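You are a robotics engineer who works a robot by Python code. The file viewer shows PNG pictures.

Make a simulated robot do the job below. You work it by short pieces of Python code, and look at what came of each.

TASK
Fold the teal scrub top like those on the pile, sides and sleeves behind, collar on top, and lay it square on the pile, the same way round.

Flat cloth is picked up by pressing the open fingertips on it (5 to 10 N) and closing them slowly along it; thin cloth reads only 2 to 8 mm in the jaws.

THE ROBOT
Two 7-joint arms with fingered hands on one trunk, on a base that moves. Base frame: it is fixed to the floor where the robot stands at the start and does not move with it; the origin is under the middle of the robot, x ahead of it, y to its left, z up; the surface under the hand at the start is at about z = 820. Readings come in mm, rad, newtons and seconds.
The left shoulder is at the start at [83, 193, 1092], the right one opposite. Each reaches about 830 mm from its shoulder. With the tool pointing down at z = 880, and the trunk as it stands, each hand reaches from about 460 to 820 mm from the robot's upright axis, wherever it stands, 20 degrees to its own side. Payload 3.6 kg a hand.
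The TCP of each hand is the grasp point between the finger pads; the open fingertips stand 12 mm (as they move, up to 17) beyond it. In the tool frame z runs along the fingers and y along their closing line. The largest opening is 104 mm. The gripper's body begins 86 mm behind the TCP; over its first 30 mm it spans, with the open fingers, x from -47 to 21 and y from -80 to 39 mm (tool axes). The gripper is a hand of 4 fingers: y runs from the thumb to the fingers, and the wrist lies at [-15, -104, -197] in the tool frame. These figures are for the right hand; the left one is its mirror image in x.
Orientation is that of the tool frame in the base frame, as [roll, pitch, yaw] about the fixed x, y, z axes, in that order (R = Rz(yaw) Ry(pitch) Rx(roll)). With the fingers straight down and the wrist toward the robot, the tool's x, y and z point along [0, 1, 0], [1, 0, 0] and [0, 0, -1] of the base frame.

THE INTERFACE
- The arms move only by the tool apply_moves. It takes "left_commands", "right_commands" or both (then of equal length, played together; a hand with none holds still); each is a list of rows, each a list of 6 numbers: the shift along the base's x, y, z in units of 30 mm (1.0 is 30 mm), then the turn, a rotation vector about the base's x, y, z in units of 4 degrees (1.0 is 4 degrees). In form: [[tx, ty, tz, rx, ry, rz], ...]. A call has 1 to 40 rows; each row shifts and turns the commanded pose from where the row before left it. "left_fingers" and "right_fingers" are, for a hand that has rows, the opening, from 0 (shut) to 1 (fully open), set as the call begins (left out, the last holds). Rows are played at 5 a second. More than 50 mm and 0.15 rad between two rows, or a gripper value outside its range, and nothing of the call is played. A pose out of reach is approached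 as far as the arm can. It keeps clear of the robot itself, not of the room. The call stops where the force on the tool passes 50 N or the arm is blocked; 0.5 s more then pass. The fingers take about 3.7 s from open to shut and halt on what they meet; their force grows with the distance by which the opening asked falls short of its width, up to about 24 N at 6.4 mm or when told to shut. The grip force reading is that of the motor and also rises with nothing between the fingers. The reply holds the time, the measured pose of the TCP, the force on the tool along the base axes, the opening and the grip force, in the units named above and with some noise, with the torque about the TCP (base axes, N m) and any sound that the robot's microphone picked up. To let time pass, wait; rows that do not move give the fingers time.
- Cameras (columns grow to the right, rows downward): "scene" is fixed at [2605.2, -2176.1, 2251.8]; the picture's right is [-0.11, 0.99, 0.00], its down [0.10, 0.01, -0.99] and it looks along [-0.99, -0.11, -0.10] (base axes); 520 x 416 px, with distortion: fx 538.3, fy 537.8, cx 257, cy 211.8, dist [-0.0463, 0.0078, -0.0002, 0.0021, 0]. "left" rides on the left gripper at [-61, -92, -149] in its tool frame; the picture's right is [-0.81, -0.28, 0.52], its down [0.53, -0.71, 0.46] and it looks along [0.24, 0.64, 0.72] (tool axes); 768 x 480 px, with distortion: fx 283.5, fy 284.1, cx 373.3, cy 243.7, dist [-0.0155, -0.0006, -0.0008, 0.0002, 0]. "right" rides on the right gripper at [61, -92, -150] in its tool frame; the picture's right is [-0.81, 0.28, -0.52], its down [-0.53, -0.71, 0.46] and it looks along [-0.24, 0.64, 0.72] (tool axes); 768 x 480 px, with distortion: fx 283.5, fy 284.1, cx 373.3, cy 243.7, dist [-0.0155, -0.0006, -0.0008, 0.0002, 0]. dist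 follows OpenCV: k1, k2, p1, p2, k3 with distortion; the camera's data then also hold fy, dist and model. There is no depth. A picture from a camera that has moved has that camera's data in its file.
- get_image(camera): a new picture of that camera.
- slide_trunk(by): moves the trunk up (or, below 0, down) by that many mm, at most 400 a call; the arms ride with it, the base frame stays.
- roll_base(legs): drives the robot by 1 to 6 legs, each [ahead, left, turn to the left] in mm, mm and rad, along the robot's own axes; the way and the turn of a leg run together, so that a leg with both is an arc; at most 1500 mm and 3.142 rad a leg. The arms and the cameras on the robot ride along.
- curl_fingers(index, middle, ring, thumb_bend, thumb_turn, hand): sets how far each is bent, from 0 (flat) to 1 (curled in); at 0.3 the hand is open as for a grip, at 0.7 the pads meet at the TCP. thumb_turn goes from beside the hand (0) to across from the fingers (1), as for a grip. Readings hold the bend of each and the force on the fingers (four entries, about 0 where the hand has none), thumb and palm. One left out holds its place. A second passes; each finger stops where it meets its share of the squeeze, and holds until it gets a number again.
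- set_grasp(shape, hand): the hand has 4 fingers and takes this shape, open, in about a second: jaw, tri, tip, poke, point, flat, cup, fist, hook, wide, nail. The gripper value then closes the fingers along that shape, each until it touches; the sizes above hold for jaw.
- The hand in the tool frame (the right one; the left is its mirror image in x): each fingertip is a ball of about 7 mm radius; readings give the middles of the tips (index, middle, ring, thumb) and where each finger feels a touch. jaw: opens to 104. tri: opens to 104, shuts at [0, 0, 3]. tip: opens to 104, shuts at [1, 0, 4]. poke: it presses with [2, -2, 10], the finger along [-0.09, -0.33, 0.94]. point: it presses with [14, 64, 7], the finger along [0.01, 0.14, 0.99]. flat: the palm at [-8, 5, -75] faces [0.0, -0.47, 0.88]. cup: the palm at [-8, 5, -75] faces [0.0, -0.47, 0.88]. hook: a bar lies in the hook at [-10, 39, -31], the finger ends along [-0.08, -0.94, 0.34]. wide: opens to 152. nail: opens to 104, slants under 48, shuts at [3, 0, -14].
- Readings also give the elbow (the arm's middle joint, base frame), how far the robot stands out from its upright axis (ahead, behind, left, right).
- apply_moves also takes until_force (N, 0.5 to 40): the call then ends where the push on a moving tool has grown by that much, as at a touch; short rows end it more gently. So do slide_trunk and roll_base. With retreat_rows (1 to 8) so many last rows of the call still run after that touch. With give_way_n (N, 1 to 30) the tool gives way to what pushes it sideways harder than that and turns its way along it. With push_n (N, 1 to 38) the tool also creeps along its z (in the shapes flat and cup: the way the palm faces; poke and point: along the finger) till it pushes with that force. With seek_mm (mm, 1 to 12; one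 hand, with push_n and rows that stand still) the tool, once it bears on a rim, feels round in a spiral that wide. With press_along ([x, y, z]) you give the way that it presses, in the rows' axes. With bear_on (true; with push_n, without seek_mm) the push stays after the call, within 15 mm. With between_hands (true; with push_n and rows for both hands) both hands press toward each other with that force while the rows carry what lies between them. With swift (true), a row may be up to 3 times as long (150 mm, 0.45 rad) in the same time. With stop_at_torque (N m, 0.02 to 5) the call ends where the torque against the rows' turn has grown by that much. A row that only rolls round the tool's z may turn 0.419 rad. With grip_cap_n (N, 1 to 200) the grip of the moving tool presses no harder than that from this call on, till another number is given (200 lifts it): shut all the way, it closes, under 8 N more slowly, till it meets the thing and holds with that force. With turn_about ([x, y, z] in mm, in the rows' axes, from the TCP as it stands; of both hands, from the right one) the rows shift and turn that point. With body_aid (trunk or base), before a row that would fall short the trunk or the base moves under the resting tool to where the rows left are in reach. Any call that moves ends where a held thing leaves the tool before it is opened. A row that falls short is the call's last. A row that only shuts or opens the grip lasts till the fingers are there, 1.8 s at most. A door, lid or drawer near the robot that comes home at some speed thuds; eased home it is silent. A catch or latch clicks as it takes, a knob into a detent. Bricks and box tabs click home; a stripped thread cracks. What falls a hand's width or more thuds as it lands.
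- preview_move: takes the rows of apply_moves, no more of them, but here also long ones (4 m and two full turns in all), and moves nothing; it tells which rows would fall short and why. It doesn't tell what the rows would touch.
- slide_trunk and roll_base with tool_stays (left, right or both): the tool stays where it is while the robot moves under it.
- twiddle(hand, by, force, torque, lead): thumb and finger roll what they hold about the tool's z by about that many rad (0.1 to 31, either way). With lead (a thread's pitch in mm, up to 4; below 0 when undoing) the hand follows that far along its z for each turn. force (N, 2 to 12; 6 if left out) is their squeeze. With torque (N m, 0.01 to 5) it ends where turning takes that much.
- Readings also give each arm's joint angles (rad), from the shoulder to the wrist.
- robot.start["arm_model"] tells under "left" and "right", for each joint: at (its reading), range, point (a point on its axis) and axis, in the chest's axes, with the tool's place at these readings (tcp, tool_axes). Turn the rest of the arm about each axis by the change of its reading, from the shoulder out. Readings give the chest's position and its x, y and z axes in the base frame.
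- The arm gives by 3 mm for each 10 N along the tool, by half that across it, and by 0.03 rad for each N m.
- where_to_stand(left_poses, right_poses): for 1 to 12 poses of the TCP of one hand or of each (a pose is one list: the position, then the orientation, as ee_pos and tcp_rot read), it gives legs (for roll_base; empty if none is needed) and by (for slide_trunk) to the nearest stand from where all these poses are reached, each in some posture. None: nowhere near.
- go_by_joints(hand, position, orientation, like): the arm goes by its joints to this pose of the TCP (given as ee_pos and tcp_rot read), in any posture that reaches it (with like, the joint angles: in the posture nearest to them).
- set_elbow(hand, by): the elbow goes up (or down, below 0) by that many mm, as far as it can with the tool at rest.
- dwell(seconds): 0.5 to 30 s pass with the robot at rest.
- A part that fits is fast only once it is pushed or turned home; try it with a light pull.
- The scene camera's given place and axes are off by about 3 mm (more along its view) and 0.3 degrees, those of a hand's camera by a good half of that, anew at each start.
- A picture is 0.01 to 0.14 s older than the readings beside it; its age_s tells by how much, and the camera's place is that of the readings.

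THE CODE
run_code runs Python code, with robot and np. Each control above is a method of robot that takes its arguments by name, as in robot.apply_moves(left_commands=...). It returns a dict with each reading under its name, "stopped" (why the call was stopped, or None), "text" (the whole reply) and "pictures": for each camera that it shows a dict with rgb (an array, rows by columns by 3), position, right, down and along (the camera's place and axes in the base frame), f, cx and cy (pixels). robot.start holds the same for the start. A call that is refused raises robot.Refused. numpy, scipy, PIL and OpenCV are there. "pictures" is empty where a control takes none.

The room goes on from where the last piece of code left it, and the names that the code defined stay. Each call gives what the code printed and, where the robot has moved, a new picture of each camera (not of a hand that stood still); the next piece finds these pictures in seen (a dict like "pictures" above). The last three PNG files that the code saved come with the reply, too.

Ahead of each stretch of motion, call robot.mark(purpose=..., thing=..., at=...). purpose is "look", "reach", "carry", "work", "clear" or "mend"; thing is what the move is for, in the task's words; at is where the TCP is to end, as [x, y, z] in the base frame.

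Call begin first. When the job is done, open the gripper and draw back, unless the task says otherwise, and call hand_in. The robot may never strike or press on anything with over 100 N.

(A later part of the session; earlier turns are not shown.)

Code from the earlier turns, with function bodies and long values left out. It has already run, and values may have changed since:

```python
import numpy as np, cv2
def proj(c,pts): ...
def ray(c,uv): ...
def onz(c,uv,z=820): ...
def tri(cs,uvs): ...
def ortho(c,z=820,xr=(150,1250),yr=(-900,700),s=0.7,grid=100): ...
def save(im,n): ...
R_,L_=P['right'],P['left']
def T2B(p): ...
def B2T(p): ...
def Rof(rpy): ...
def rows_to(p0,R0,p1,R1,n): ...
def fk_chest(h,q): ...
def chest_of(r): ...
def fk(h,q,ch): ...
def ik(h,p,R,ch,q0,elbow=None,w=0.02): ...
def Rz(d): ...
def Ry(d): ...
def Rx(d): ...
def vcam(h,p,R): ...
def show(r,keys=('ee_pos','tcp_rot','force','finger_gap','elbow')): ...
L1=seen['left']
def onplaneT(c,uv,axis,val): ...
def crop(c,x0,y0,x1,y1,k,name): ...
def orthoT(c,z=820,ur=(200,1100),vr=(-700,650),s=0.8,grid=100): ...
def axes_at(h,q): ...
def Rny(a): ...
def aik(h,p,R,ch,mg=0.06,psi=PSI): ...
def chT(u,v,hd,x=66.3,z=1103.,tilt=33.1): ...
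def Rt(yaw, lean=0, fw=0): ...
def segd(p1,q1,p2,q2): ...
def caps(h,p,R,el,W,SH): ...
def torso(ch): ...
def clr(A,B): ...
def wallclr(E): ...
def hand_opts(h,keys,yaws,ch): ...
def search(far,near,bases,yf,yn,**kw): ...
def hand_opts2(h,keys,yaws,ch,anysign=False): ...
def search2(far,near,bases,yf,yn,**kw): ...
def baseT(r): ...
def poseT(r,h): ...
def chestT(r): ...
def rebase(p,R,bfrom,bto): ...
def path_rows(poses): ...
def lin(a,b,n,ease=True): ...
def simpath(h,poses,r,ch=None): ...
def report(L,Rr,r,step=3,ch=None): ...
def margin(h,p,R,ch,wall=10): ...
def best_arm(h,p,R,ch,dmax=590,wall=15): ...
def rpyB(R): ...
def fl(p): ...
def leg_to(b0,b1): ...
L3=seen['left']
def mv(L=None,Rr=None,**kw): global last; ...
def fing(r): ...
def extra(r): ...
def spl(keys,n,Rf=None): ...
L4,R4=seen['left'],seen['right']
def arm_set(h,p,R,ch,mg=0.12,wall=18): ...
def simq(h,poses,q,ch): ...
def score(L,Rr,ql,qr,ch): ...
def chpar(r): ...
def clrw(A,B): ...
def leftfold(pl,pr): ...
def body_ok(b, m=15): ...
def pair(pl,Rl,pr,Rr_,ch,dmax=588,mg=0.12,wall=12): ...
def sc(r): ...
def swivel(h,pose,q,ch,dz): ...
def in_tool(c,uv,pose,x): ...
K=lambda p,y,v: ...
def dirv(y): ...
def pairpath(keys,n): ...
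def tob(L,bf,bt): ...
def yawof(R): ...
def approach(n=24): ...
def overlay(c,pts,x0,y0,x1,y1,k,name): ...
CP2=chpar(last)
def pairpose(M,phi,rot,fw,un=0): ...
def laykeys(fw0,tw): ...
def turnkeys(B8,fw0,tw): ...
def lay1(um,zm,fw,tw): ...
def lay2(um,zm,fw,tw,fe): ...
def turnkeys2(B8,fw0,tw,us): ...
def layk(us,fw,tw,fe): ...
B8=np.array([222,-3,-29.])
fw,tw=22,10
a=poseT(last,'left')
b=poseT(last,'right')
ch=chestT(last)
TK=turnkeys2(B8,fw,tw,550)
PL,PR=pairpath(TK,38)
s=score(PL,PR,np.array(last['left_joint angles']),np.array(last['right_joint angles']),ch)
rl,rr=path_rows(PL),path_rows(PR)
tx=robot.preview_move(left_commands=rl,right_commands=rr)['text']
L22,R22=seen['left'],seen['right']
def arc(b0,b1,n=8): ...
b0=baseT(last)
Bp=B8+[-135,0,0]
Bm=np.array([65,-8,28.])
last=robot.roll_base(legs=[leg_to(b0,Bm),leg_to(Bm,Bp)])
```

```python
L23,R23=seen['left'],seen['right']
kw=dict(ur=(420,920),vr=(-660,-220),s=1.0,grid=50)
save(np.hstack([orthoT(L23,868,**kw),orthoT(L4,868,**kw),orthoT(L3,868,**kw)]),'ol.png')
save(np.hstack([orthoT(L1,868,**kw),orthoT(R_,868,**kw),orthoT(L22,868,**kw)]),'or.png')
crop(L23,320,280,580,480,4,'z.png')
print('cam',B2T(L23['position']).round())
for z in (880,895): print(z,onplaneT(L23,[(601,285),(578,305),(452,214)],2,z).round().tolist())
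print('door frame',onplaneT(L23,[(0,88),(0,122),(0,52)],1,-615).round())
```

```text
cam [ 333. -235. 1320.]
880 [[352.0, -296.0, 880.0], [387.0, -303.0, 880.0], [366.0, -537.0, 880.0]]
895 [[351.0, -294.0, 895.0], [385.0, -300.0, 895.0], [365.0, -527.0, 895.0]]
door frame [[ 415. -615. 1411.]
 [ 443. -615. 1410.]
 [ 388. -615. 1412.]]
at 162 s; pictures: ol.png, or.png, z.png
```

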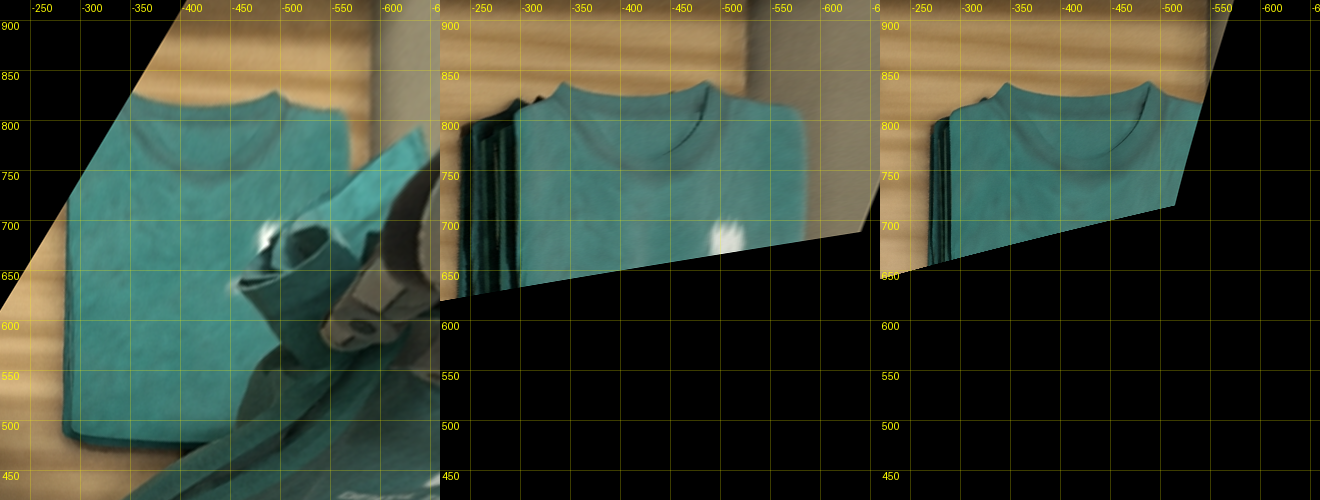

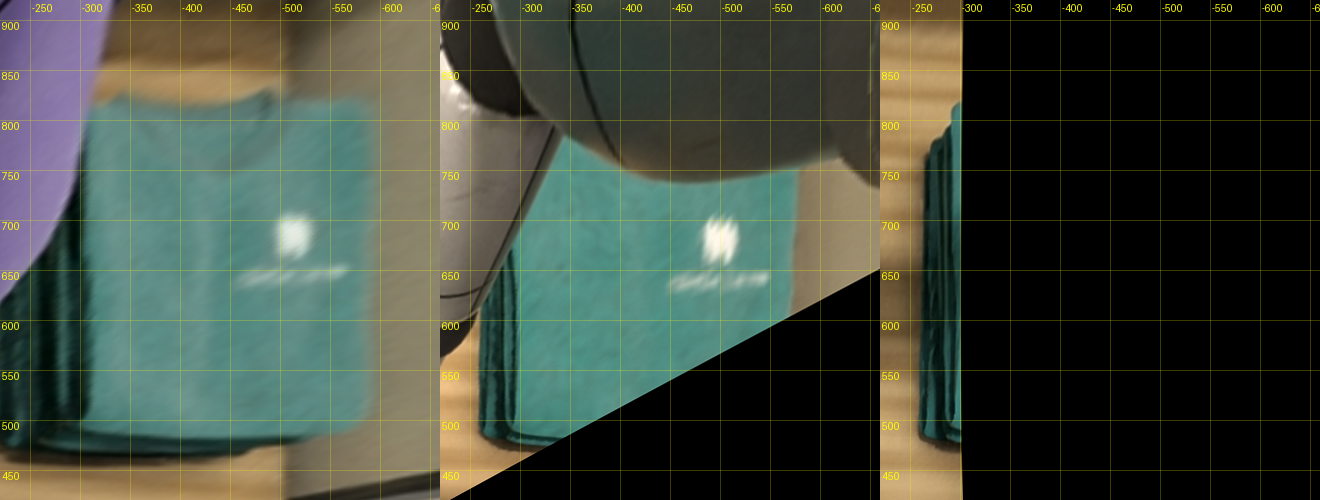

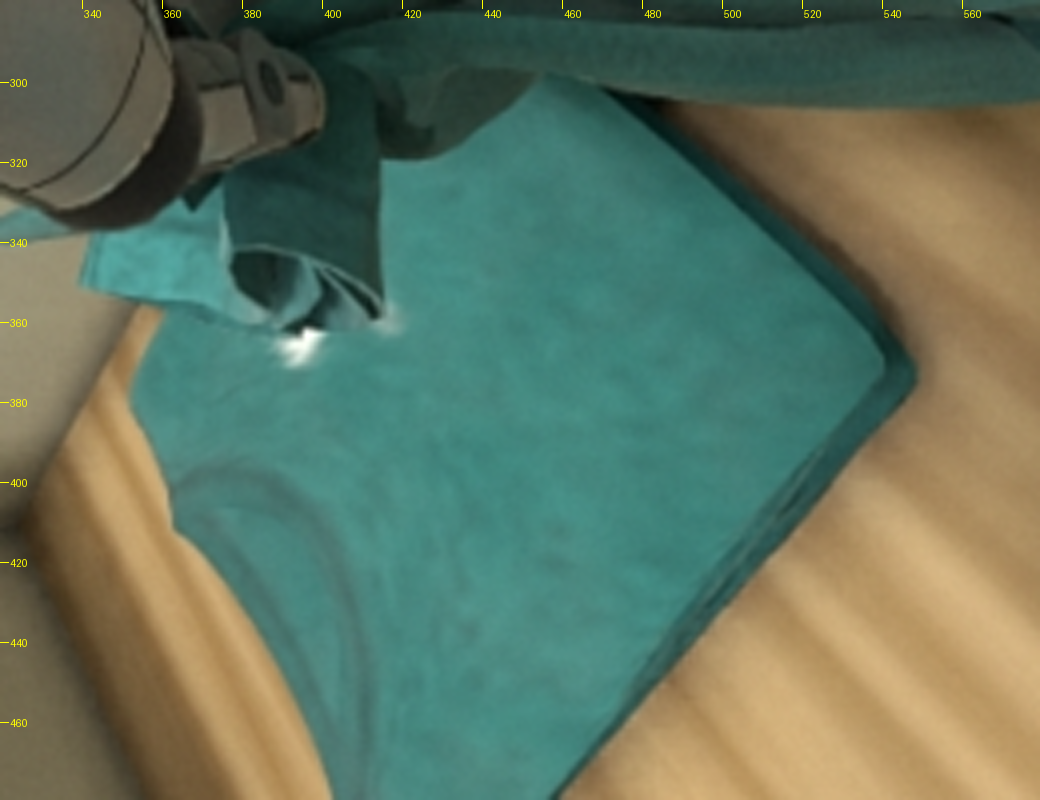

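```python
VP=-428
a=poseT(last,'left');b=poseT(last,'right');M0=(a[0]+b[0])/2;b0=baseT(last);ch=chestT(last)
PL,PR=pairpath([(0,*M0,89.7,-170.7,fw,1),(1,415,VP,1126,90,-170,fw,1)],6);PL[0]=a;PR[0]=b
s1=score(PL,PR,np.array(last['left_joint angles']),np.array(last['right_joint angles']),ch);print(s1[0])
B8=b0+[135,0,0]
def layk2(M): return [(0,*M,90,-170,fw,1),(0.35,640,VP,1008,90,-170,fw,1),(0.7,720,VP,922,90,-170,fw,1),(1,777,VP,890,90,-170,fw-2,1)]
L,Rr=pairpath(layk2((550,VP,1126)),24);c8=chT(*B8,**CP2);s2=score(L,Rr,s1[1],s1[2],c8);print(s2[0])
for x in simq('right',Rr,s1[2],c8)[::4]:print(x[1].round(),x[2].round(),x[0].round(2))
if s2[0]['wall']>15 and s2[0]['d']<592:
    mv(PL,PR);show(last)
    last=robot.roll_base(legs=[leg_to(baseT(last),B8)]);show(last);print(baseT(last))
```

```text
{'arm': 71, 'tor': 112, 'wall': 41, 'ml': 0.53, 'mr': 0.5, 'd': 446, 'step': 0.09}
{'arm': 71, 'tor': 138, 'wall': 41, 'ml': 0.48, 'mr': 0.51, 'd': 583, 'step': 0.11}
[  92. -496. 1228.] [ 379. -498. 1270.] [ 1.49  1.37 -1.03  2.    1.19 -0.74  0.53]
[ 134. -499. 1197.] [ 423. -498. 1209.] [ 1.4   1.21 -1.08  1.88  1.01 -0.67  0.59]
[ 176. -495. 1172.] [ 465. -498. 1156.] [ 1.38  1.06 -1.17  1.71  0.88 -0.58  0.62]
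[ 218. -485. 1151.] [ 505. -498. 1109.] [ 1.38  0.9  -1.24  1.51  0.82 -0.49  0.63]
[ 261. -468. 1136.] [ 542. -498. 1071.] [ 1.4   0.75 -1.3   1.28  0.84 -0.39  0.58]
[ 304. -446. 1129.] [ 577. -498. 1049.] [ 1.43  0.6  -1.35  1.04  0.99 -0.32  0.41]
[ 348. -416. 1127.] [ 611. -498. 1039.] [ 1.46  0.43 -1.35  0.75  1.31 -0.3   0.06]
t 164.4 stopped None
left T [ 414.1 -345.8 1125.5] elbT [ 503.    2. 1252.] {'tcp_rot': [-3.004, -0.355, -0.624], 'force': [0.2, -0.5, -0.8], 'finger_gap': 0.0, 'gripper_force': 23.3, 'joint angles': [1.885, 0.147, -1.306, 1.73, 1.199, -1.361, 0.045]}
right T [ 414.2 -511.1 1125.8] elbT [ -45. -498. 1244.] {'tcp_rot': [2.771, -0.098, 1.085], 'force': [0.8, 0.5, -0.4], 'finger_gap': 0.0, 'gripper_force': 24.3, 'joint angles': [1.731, 1.391, -1.312, 2.007, 1.204, -0.691, 0.555]}
[82.8, -22.3, -0.763] [570.0, 260.0, 270.0, 560.0] [103.2, -43.1, 1258.2] [-477.0, 59.0]
t 166.6 stopped None
left T [ 548.6 -346.3 1126.4] elbT [ 638.    0. 1253.] {'tcp_rot': [-3.003, -0.36, -0.616], 'force': [-0.2, -0.4, -0.5], 'finger_gap': 0.0, 'gripper_force': 23.9, 'joint angles': [1.888, 0.145, -1.306, 1.733, 1.194, -1.365, 0.058]}
right T [ 548.7 -512.1 1126.1] elbT [  90. -498. 1244.] {'tcp_rot': [2.77, -0.098, 1.085], 'force': [0.7, 0.4, -0.2], 'finger_gap': 0.0, 'gripper_force': 24.6, 'joint angles': [1.731, 1.391, -1.312, 2.007, 1.204, -0.693, 0.555]}
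[213.1, -54.9, -0.757] [570.0, 260.0, 270.0, 560.0] [233.4, -76.5, 1258.3] [-477.0, 59.0]
[220.05153134  -1.71567942 -29.37290509]
at 167 s; pictures: scene, right, left
```

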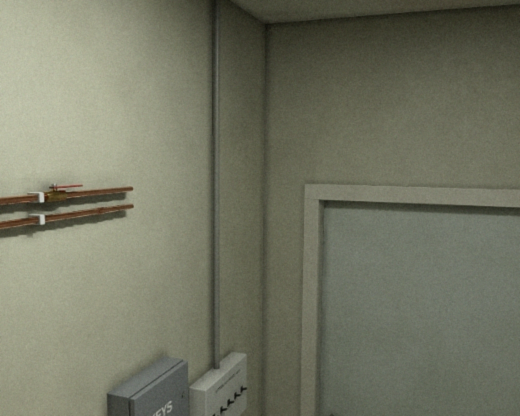

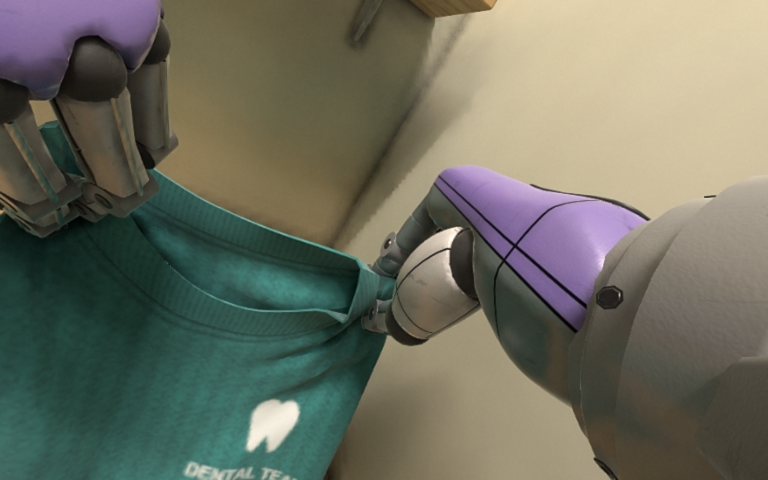

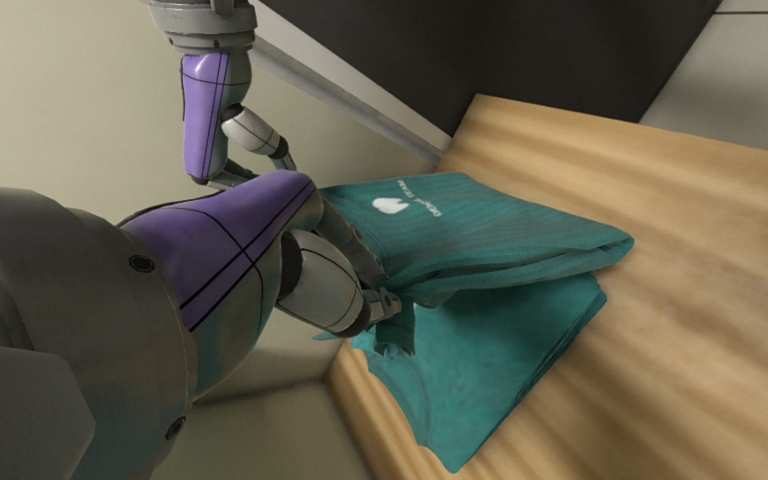

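```python
L24=seen['left'];print(onplaneT(L24,[(634,241),(463,173)],2,830).round(),onplaneT(L24,[(606,298),(455,472)],2,860).round())
a=poseT(last,'left');b=poseT(last,'right');M0=(a[0]+b[0])/2
PL,PR=pairpath(layk2(M0),26);PL[0]=a;PR[0]=b
tx=robot.preview_move(left_commands=path_rows(PL),right_commands=path_rows(PR))['text'];print(tx[:200])
if tx.startswith('every'):
    mv(PL[:21],PR[:21]);show(last)
```

```text
[[ 430. -300.  830.]
 [ 436. -554.  830.]] [[ 498. -284.  860.]
 [ 808. -291.  860.]]
every row is in reach
left fingertips at the last pose, as now bent (base frame): [[665.0, -530.0, 882.0], [678.0, -534.0, 890.0], [692.0, -539.0, 898.0], [673.0, -516.0, 886.0]]
right fingertips at t
t 172.0 stopped None
left T [ 735.5 -345.3  911.3] elbT [ 630.   24. 1147.] {'tcp_rot': [-3.004, -0.358, -0.614], 'force': [-1.2, -0.1, 0.8], 'finger_gap': 0.0, 'gripper_force': 24.0, 'joint angles': [1.555, 0.199, -1.405, 1.086, 1.213, -0.876, -0.642]}
right T [ 734.4 -510.8  911.5] elbT [ 291. -462. 1143.] {'tcp_rot': [2.771, -0.098, 1.083], 'force': [-0.2, 0.4, 1.1], 'finger_gap': 0.0, 'gripper_force': 24.4, 'joint angles': [1.477, 0.672, -1.457, 1.141, 0.876, -0.302, 0.625]}
[213.3, -54.9, -0.757] [730.0, 260.0, 300.0, 430.0] [234.2, -76.8, 1257.3] [-477.0, 59.0]
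at 172 s; pictures: scene, right, left
```

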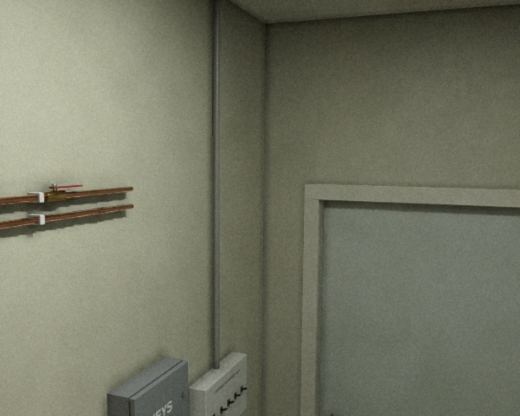

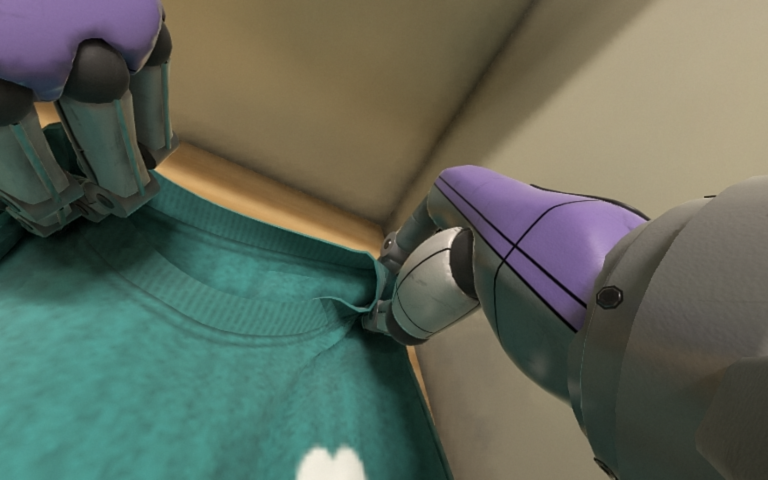

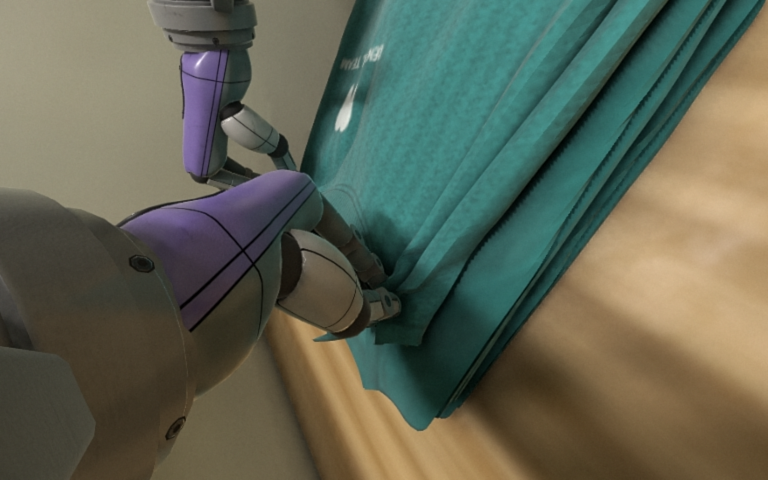

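```python
L25,R25=seen['left'],seen['right']
kw=dict(ur=(420,920),vr=(-660,-220),s=1.4,grid=50)
save(np.hstack([orthoT(L25,874,**kw),orthoT(R25,874,**kw)]),'ol.png');crop(L25,290,200,560,450,4,'z.png')
print('cam',B2T(L25['position']).round(),B2T(R25['position']).round())
print('pile left top edge',onplaneT(L25,[(432,420),(560,230),(700,15)],2,868).round(),'top left edge',onplaneT(L25,[(480,245),(560,145),(660,10)],2,876).round())
print('right',onplaneT(R25,[(408,352),(450,478)],2,875).round(),onplaneT(L25,[(302,165),(355,5)],2,885).round())
```

```text
cam [ 656. -238. 1040.] [ 610. -428. 1023.]
pile left top edge [[ 793. -289.  868.]
 [ 649. -292.  868.]
 [ 541. -294.  868.]] top left edge [[ 677. -322.  876.]
 [ 610. -313.  876.]
 [ 544. -307.  876.]]
right [[ 728. -565.  875.]
 [ 650. -572.  875.]] [[ 708. -571.  885.]
 [ 526. -592.  885.]]
at 172 s; pictures: ol.png, z.png
```

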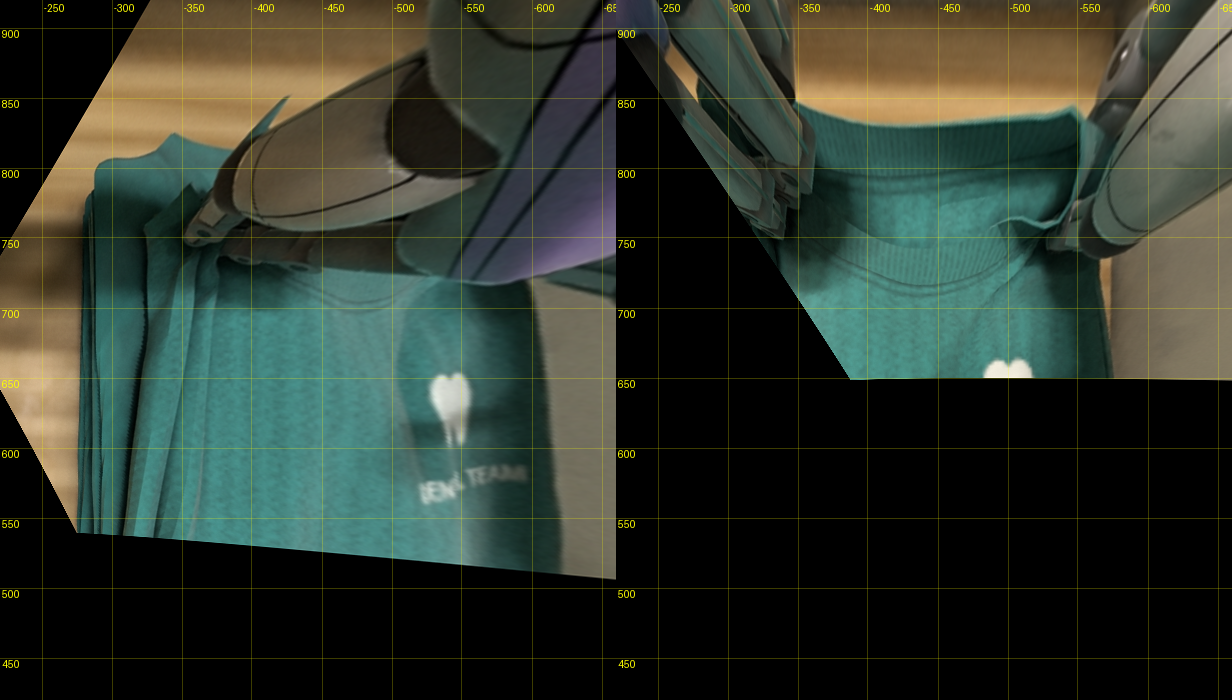

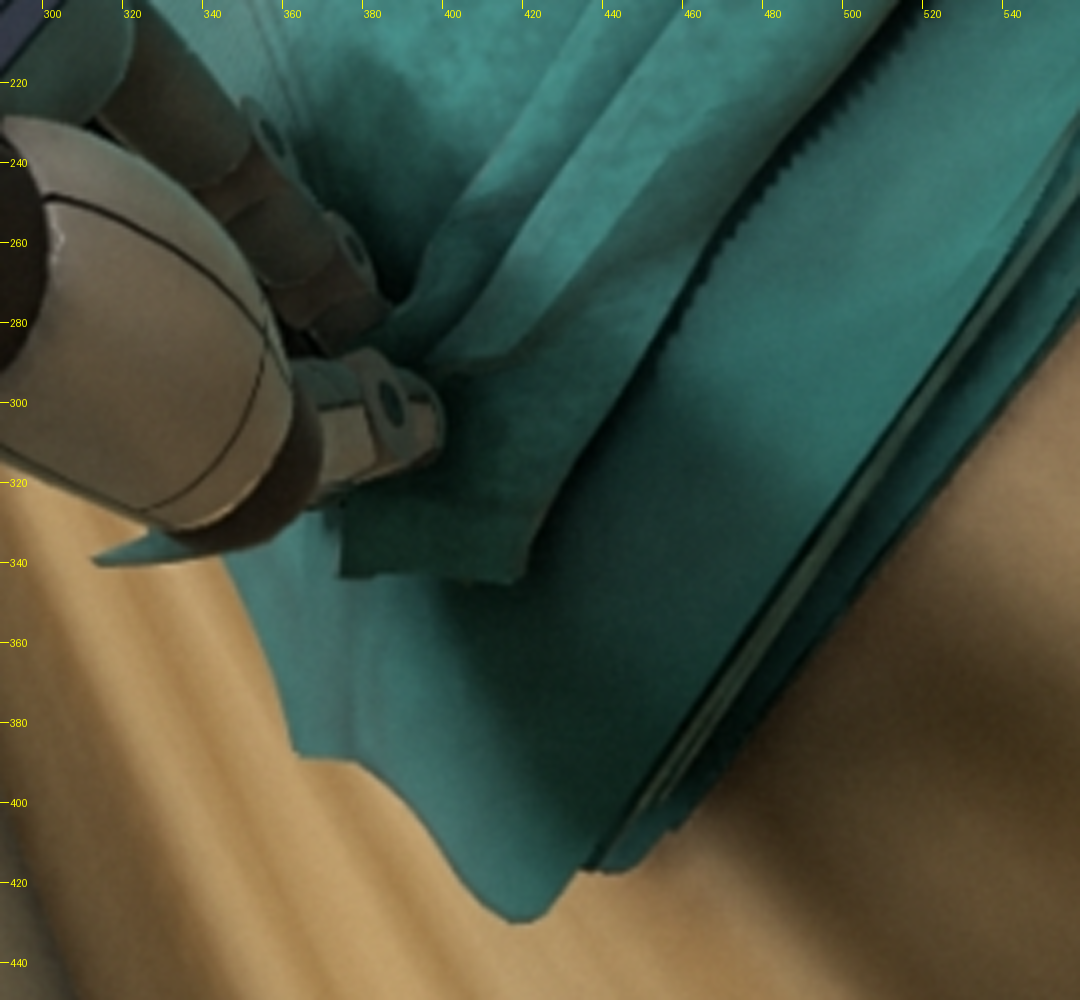

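```python
a=poseT(last,'left');b=poseT(last,'right');M0=(a[0]+b[0])/2
PL,PR=pairpath([(0,*M0,90,-170,fw,1),(0.6,765,-424,900,90,-170,fw-1,1),(1,778,-423,892,90,-170,fw-4,1)],8);PL[0]=a;PR[0]=b
report(PL,PR,last,4)
tx=robot.preview_move(left_commands=path_rows(PL),right_commands=path_rows(PR))['text'];print(tx[:200])
if tx.startswith('every'):
    mv(PL,PR);show(last)
```

```text
0 L el [ 629.   24. 1146.] [ 1.6  0.2 -1.4  1.1  1.2 -0.9 -0.6] R el [ 290. -462. 1144.] [ 1.5  0.7 -1.5  1.1  0.9 -0.3  0.6] clr 72
4 L el [ 625.   16. 1147.] [ 1.6  0.2 -1.4  0.9  1.3 -0.9 -0.8] R el [ 324. -445. 1146.] [ 1.5  0.6 -1.5  1.   1.  -0.2  0.5] clr 71
8 L el [ 615.   -5. 1145.] [ 1.5  0.1 -1.3  0.7  1.4 -0.9 -1. ] R el [ 355. -423. 1147.] [ 1.6  0.4 -1.6  0.8  1.3 -0.3  0.2] clr 71
every row is in reach
left fingertips at the last pose, as now bent (base frame): [[665.0, -525.0, 885.0], [679.0, -529.0, 892.0], [693.0, -535.0, 900.0], [674.0, -511.0, 889.0]]
right fingertips at t
t 174.1 stopped None
left T [ 772.  -342.7  900.1] elbT [ 614.   -5. 1147.] {'tcp_rot': [-3.049, -0.294, -0.612], 'force': [-6.8, 1.6, 13.7], 'finger_gap': 0.0, 'gripper_force': 24.3, 'joint angles': [1.539, 0.093, -1.29, 0.716, 1.438, -0.887, -1.026]}
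right T [ 776.1 -507.2  901. ] elbT [ 358. -424. 1159.] {'tcp_rot': [2.839, -0.073, 1.07], 'force': [-7.3, 3.3, 16.3], 'finger_gap': 0.0, 'gripper_force': 24.2, 'joint angles': [1.597, 0.435, -1.676, 0.777, 1.381, -0.26, 0.271]}
[213.2, -54.9, -0.757] [770.0, 260.0, 270.0, 360.0] [230.8, -73.7, 1258.5] [-477.0, 59.0]
at 174 s; pictures: scene, right, left
```

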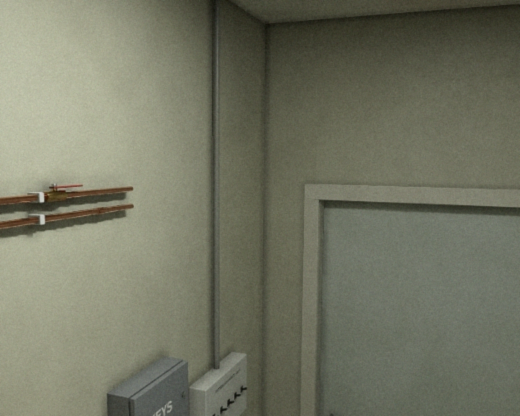

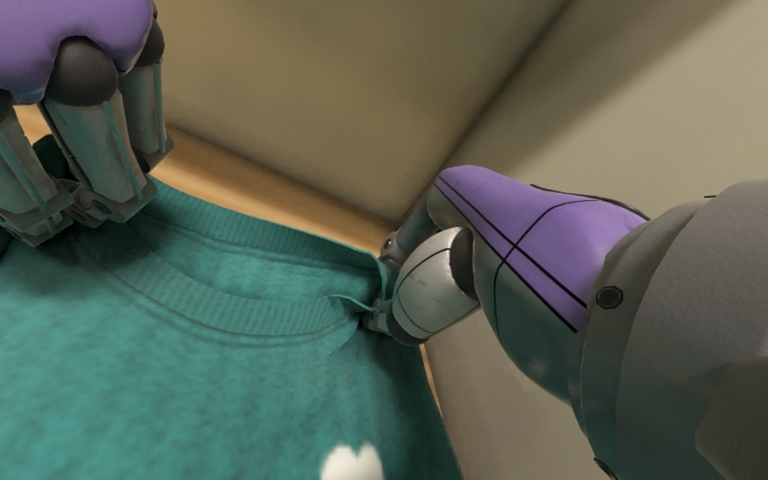

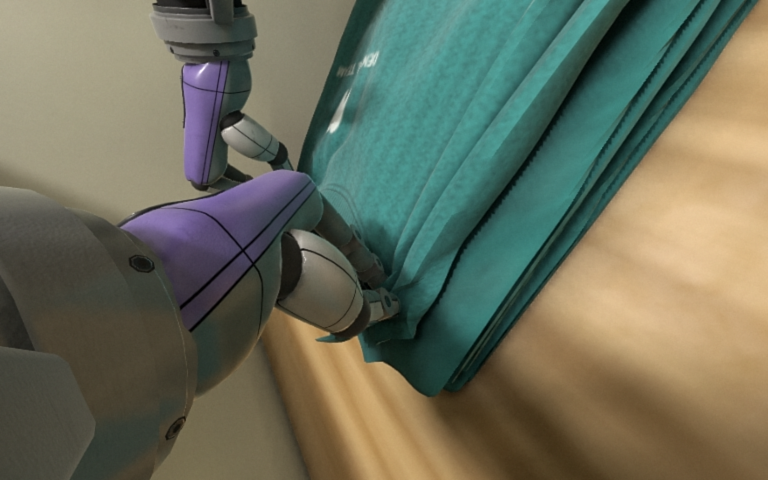

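```python
L26,R26=seen['left'],seen['right']
print('pile corner now',onplaneT(L26,[(430,396)],2,868).round(),'before',onplaneT(L25,[(420,430)],2,868).round())
cL,cR=PL[-1],PR[-1]
def sh(c,d): return (c[0]+np.array(d,float),c[1])
l1,r1=sh(cL,(-2,0,11)),sh(cR,(-2,0,11))
l2,r2=sh(l1,-19*dirv(-110)+[0,0,2]),sh(r1,15*dirv(-15)+[0,0,6])
PL=[cL]+lin(cL,l1,2,False)+lin(l1,l2,7,False)+[l2]*2;PR=[cR]+lin(cR,r1,2,False)+lin(r1,r2,7,False)+[r2]*2
robot.mark(purpose='clear',thing='the folded scrub top on the pile',at=fl(T2B(l2[0])))
mv(PL,PR,left_fingers=0.45,right_fingers=0.45);show(last)
```

```text
pile corner now [[ 807. -292.  868.]] before [[ 807. -291.  868.]]
t 176.5 stopped None
left T [ 782.1 -323.5  905.8] elbT [ 627.   19. 1147.] {'tcp_rot': [-3.036, -0.295, -0.614], 'force': [-0.2, -0.6, 0.7], 'finger_gap': 47.0, 'gripper_force': 0.1, 'joint angles': [1.539, 0.18, -1.292, 0.838, 1.41, -0.913, -0.974]}
right T [ 791.  -510.1  909.8] elbT [ 369. -415. 1159.] {'tcp_rot': [2.839, -0.077, 1.075], 'force': [0.2, 0.7, 1.1], 'finger_gap': 46.8, 'gripper_force': 0.1, 'joint angles': [1.599, 0.389, -1.616, 0.693, 1.503, -0.297, 0.099]}
[213.3, -54.9, -0.757] [800.0, 260.0, 300.0, 340.0] [234.0, -76.6, 1258.2] [-477.0, 59.0]
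at 177 s; pictures: scene, right, left
```

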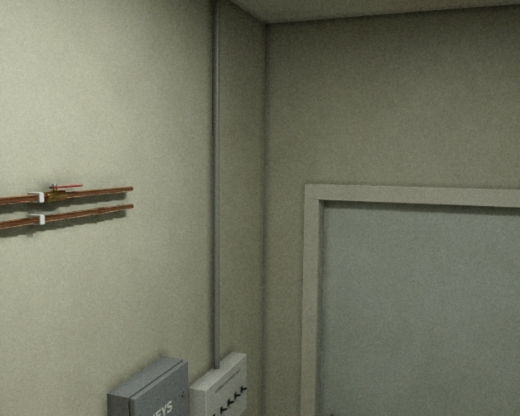

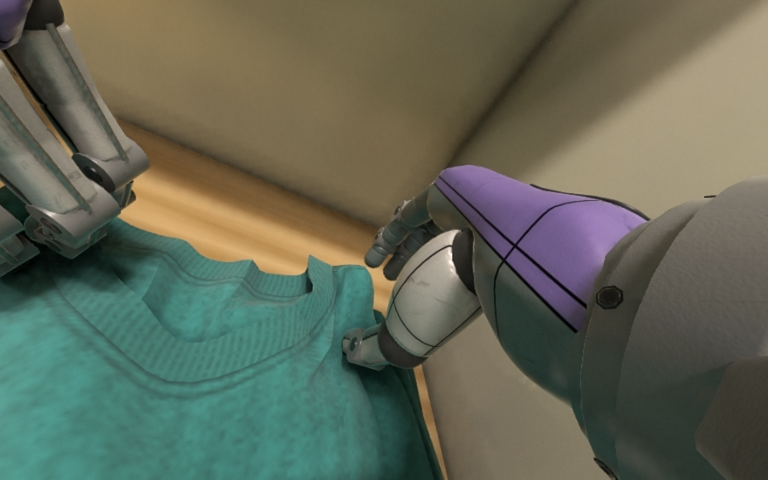

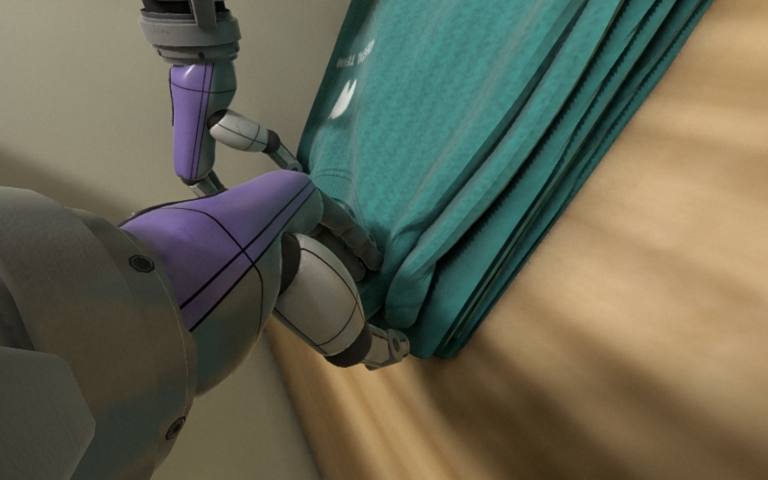

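```python
L27,R27=seen['left'],seen['right']
crop(L27,300,140,540,400,4,'z.png');crop(R27,0,160,460,480,2,'z2.png')
kw=dict(ur=(420,920),vr=(-660,-220),s=1.4,grid=50)
save(np.hstack([orthoT(L27,890,**kw),orthoT(R27,890,**kw)]),'ol.png')
```

```text
at 177 s; pictures: z.png, z2.png, ol.png
```

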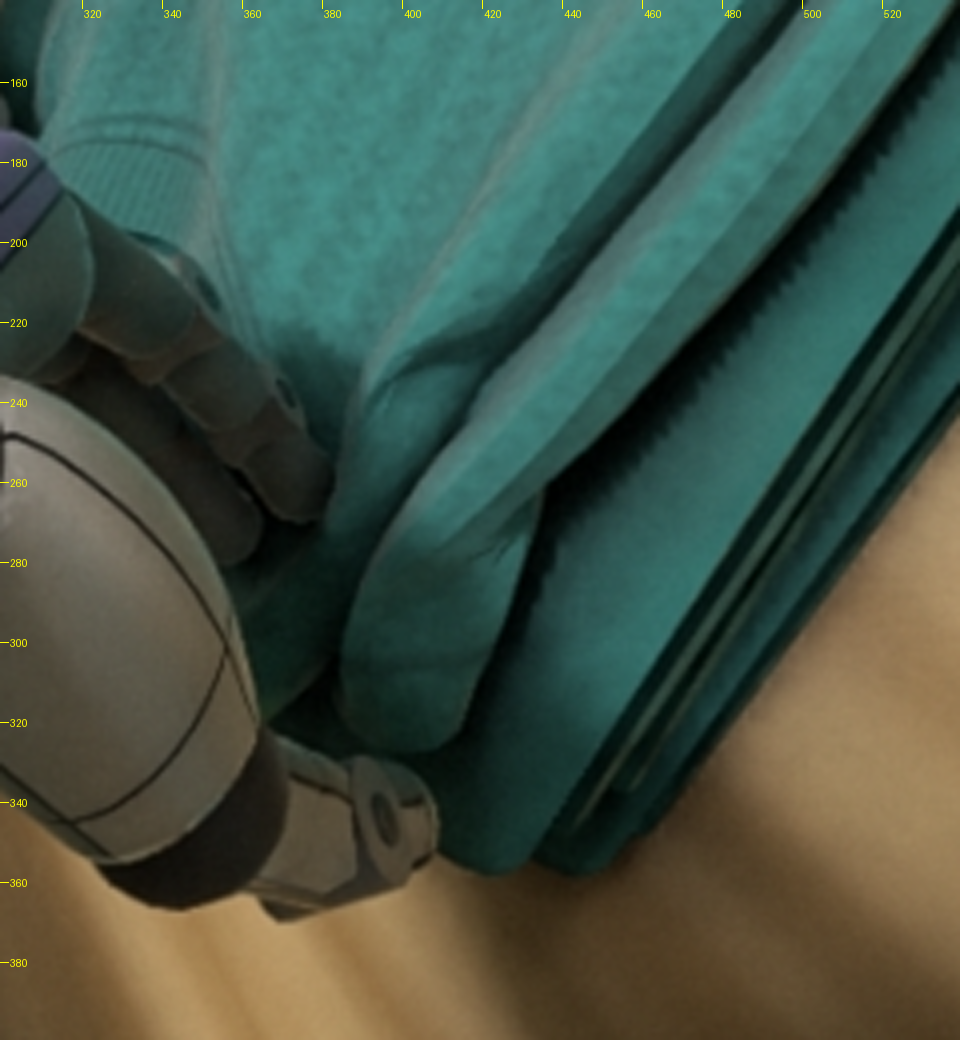

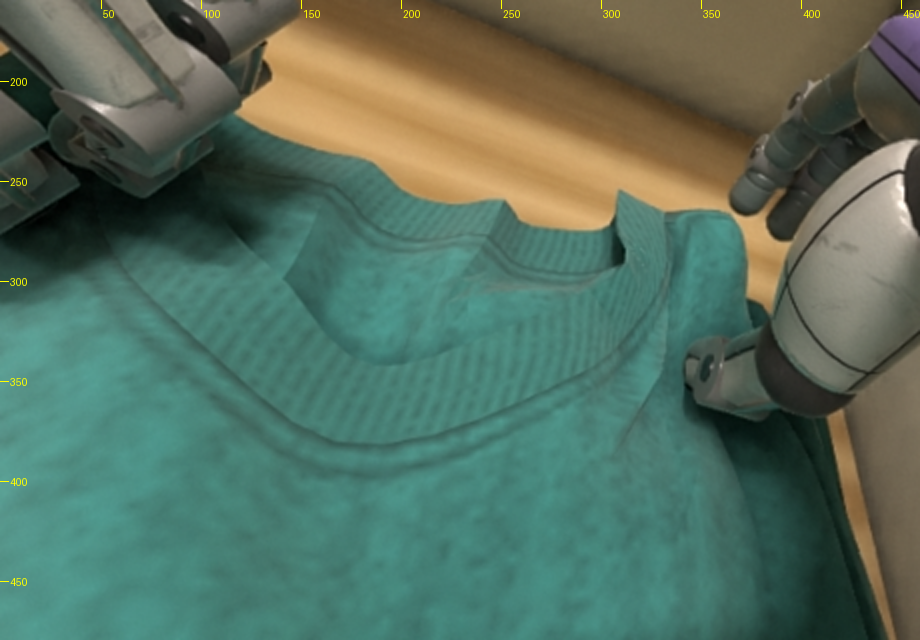

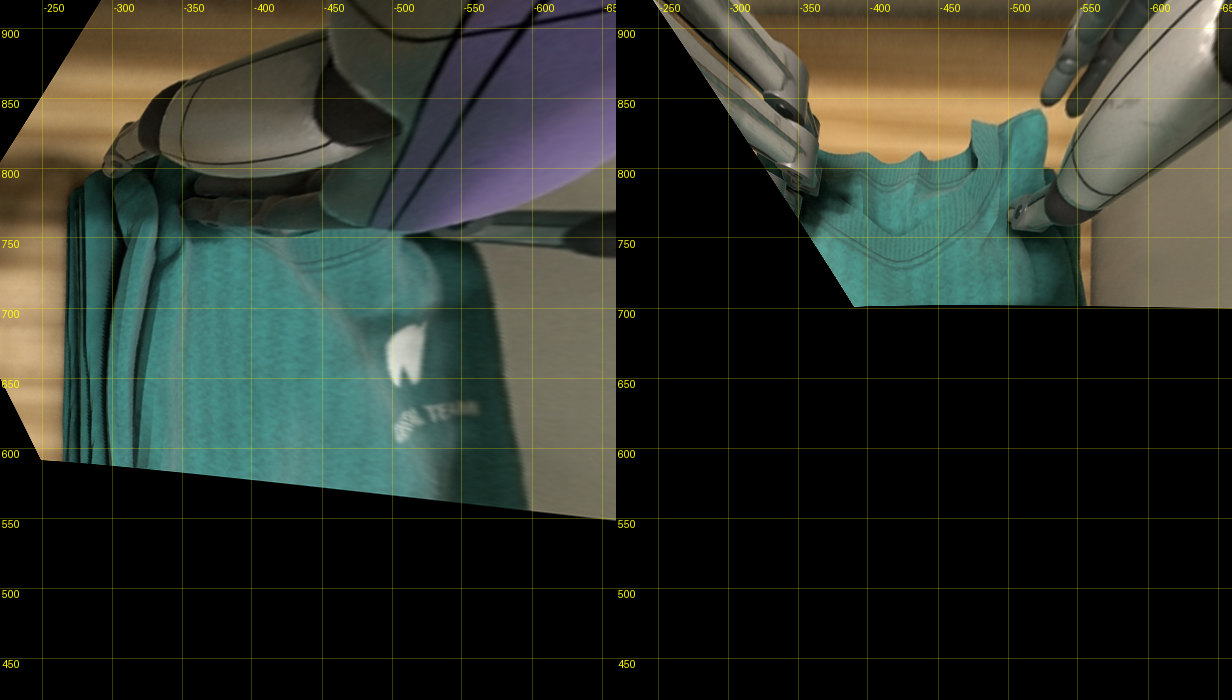

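```python
show(last)
try:
    fing(last)
except Exception as e:
    print(e)
cl=robot.get_image(camera="left"); cr=robot.get_image(camera="right")
print(cl.keys())
L28=cl["pictures"]["left"]; R28=cr["pictures"]["right"]
from PIL import Image
Image.fromarray(L28["rgb"]).resize((1536,960)).save("L28.png")
Image.fromarray(R28["rgb"]).resize((1536,960)).save("R28.png")
```

```text
t 176.5 stopped None
left T [ 782.1 -323.5  905.8] elbT [ 627.   19. 1147.] {'tcp_rot': [-3.036, -0.295, -0.614], 'force': [-0.2, -0.6, 0.7], 'finger_gap': 47.0, 'gripper_force': 0.1, 'joint angles': [1.539, 0.18, -1.292, 0.838, 1.41, -0.913, -0.974]}
right T [ 791.  -510.1  909.8] elbT [ 369. -415. 1159.] {'tcp_rot': [2.839, -0.077, 1.075], 'force': [0.2, 0.7, 1.1], 'finger_gap': 46.8, 'gripper_force': 0.1, 'joint angles': [1.599, 0.389, -1.616, 0.693, 1.503, -0.297, 0.099]}
[213.3, -54.9, -0.757] [800.0, 260.0, 300.0, 340.0] [234.0, -76.6, 1258.2] [-477.0, 59.0]
left ff [0.0, 0.0, 0.0, 0.1, 0.1, 0.0] tips [[-6.1, 29.2, 4.4], [10.6, 31.6, 4.8], [26.9, 30.8, 0.2], [0.5, -32.7, 3.0]] bend [0.53, 0.52, 0.52, 0.52, 1.0]
right ff [0.0, 0.0, 0.0, 0.1, 0.1, 0.1] tips [[6.0, 31.2, 4.2], [-11.2, 30.9, 4.2], [-28.8, 30.9, 0.3], [-1.4, -29.6, 2.3]] bend [0.52, 0.52, 0.52, 0.52, 1.0]
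dict_keys(['stopped', 'text', 'taken', 'pictures'])
at 177 s; pictures: L28.png, R28.png
```

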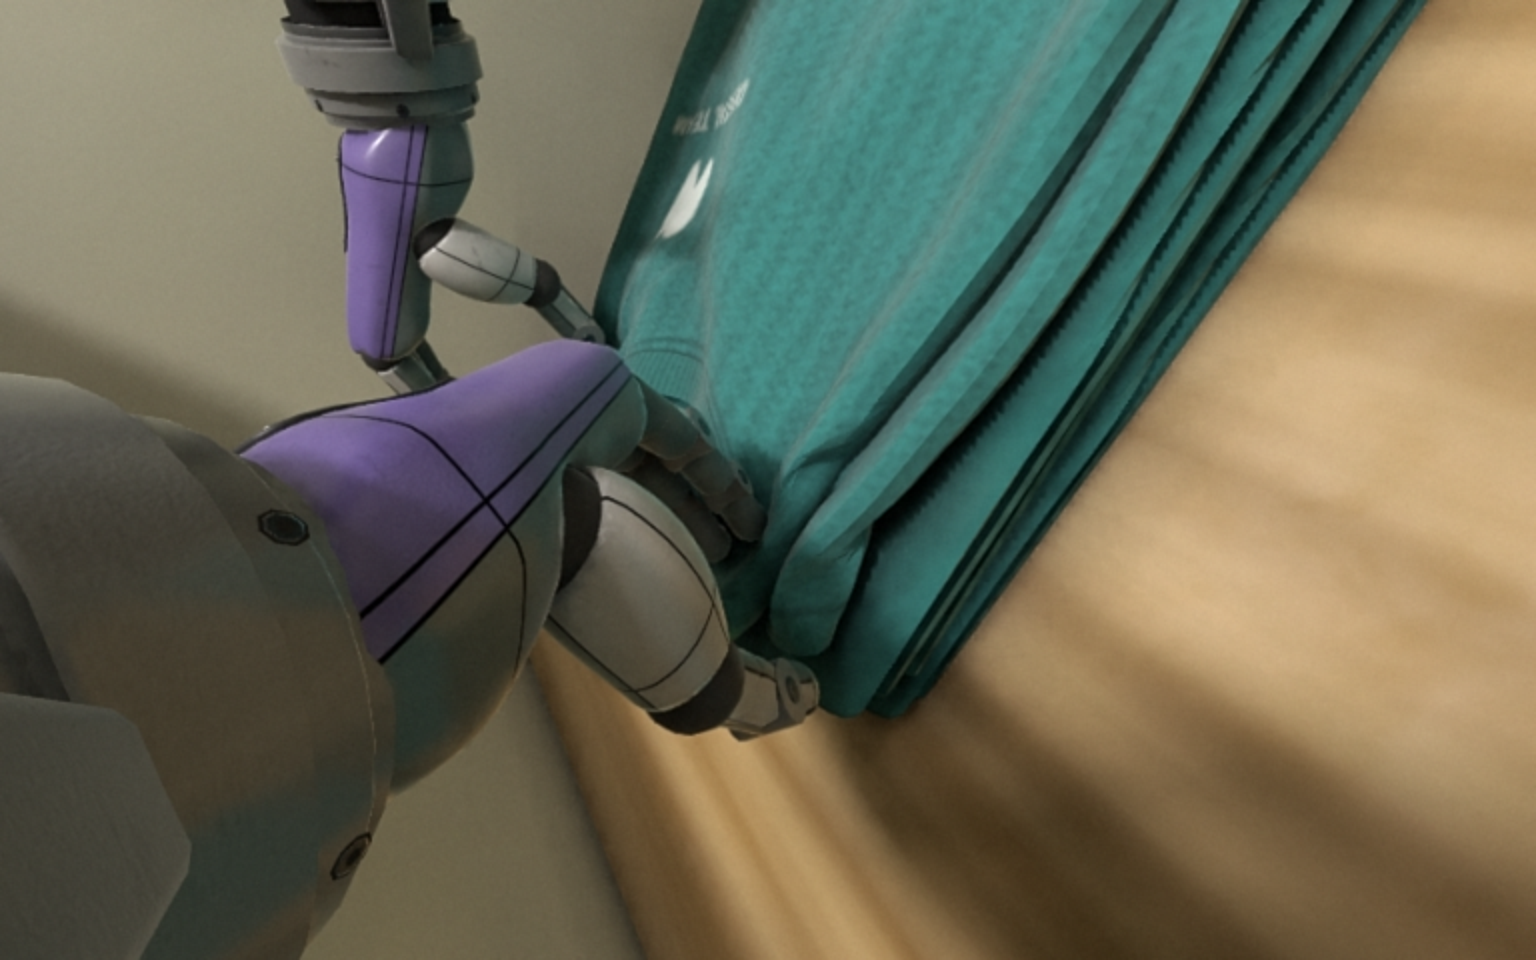

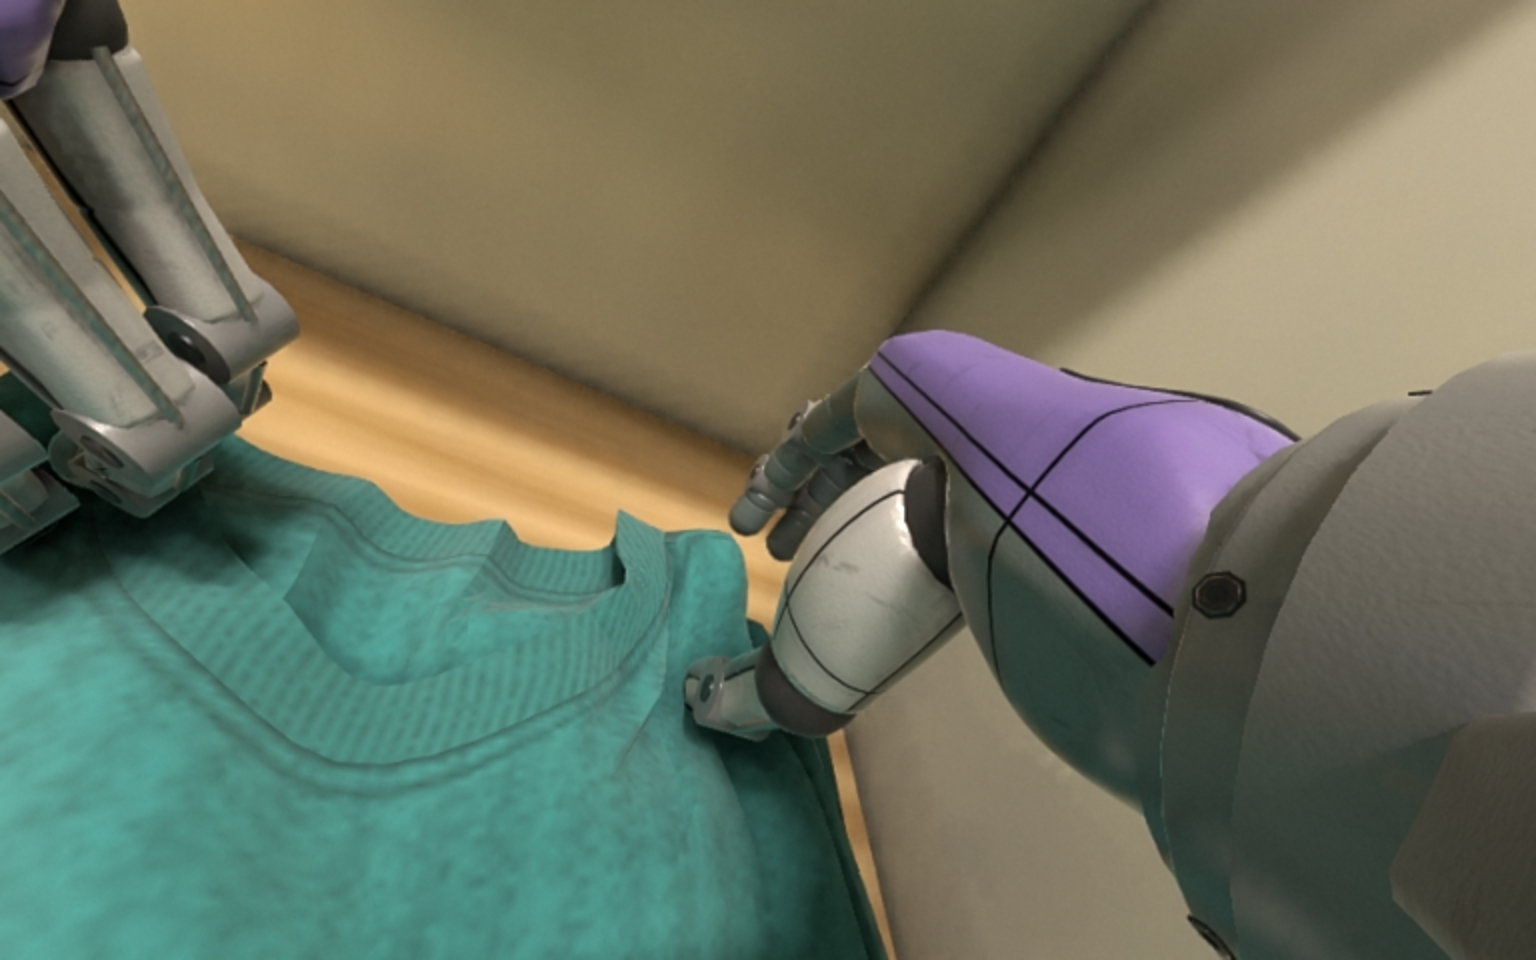

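```python
pl=poseT(last,'left');pr=poseT(last,'right')
for h,p in (('left',pl),('right',pr)):
    k=[x for x in last.keys() if x.startswith(h) and 'tip' in x]
    print(k)
    for t in last[k[0]]:
        print(h,(p[0]+p[1]@np.array(t)).round())
    print(p[1].round(2))
print([k for k in last.keys()])
for z in (880,890,900):
    print(z,np.round(onplaneT(L28,[(415,328),(395,320),(425,355),(388,240),(440,260),(470,270)],2,z)))
for z in (880,890,900):
    print(z,np.round(onplaneT(R28,[(370,270),(311,256),(373,310),(230,262),(190,245),(120,220),(190,380),(360,400)],2,z)))
```

```text
['left_fingertips']
left [ 768. -349.  897.]
left [ 783. -357.  901.]
left [ 796. -362.  910.]
left [ 794. -293.  906.]
[[ 0.89 -0.33  0.31]
 [-0.35 -0.94 -0.01]
 [ 0.29 -0.1  -0.95]]
['right_fingertips']
right [ 822. -512.  916.]
right [ 818. -529.  914.]
right [ 812. -546.  916.]
right [ 764. -504.  899.]
[[ 0.25  0.92  0.31]
 [ 0.97 -0.26 -0.  ]
 [ 0.08  0.3  -0.95]]
['stopped', 'text', 'time_s', 'left_ee_pos', 'left_tcp_rot', 'left_force', 'left_mean force', 'left_wrist_torque', 'left_finger_gap', 'left_gripper_force', 'left_shape', 'left_bend', 'left_finger forces', 'left_fingertips', 'left_joint angles', 'left_elbow', 'right_ee_pos', 'right_tcp_rot', 'right_force', 'right_mean force', 'right_wrist_torque', 'right_finger_gap', 'right_gripper_force', 'right_shape', 'right_bend', 'right_finger forces', 'right_fingertips', 'right_joint angles', 'right_elbow', "left joints allow a turn about the tool's z of", "right joints allow a turn about the tool's z of", 'trunk travel left (down, up)', 'robot x, y, heading', 'stands out', 'chest position', 'chest axes', 'pictures']
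880 [[ 790. -303.  880.]
 [ 797. -320.  880.]
 [ 797. -287.  880.]
 [ 755. -364.  880.]
 [ 743. -315.  880.]
 [ 737. -294.  880.]]
890 [[ 785. -298.  890.]
 [ 792. -313.  890.]
 [ 792. -283.  890.]
 [ 752. -355.  890.]
 [ 741. -308.  890.]
 [ 735. -289.  890.]]
900 [[ 780. -292.  900.]
 [ 786. -307.  900.]
 [ 787. -278.  900.]
 [ 750. -345.  900.]
 [ 739. -302.  900.]
 [ 734. -284.  900.]]
880 [[ 852. -535.  880.]
 [ 845. -479.  880.]
 [ 808. -532.  880.]
 [ 815. -425.  880.]
 [ 819. -401.  880.]
 [ 822. -363.  880.]
 [ 740. -428.  880.]
 [ 740. -515.  880.]]
890 [[ 840. -528.  890.]
 [ 834. -476.  890.]
 [ 799. -525.  890.]
 [ 805. -426.  890.]
 [ 809. -402.  890.]
 [ 812. -367.  890.]
 [ 735. -428.  890.]
 [ 736. -509.  890.]]
900 [[ 829. -520.  900.]
 [ 822. -472.  900.]
 [ 790. -518.  900.]
 [ 796. -426.  900.]
 [ 800. -404.  900.]
 [ 802. -371.  900.]
 [ 731. -427.  900.]
 [ 732. -503.  900.]]
at 177 s; pictures: none, as the robot has not moved
```

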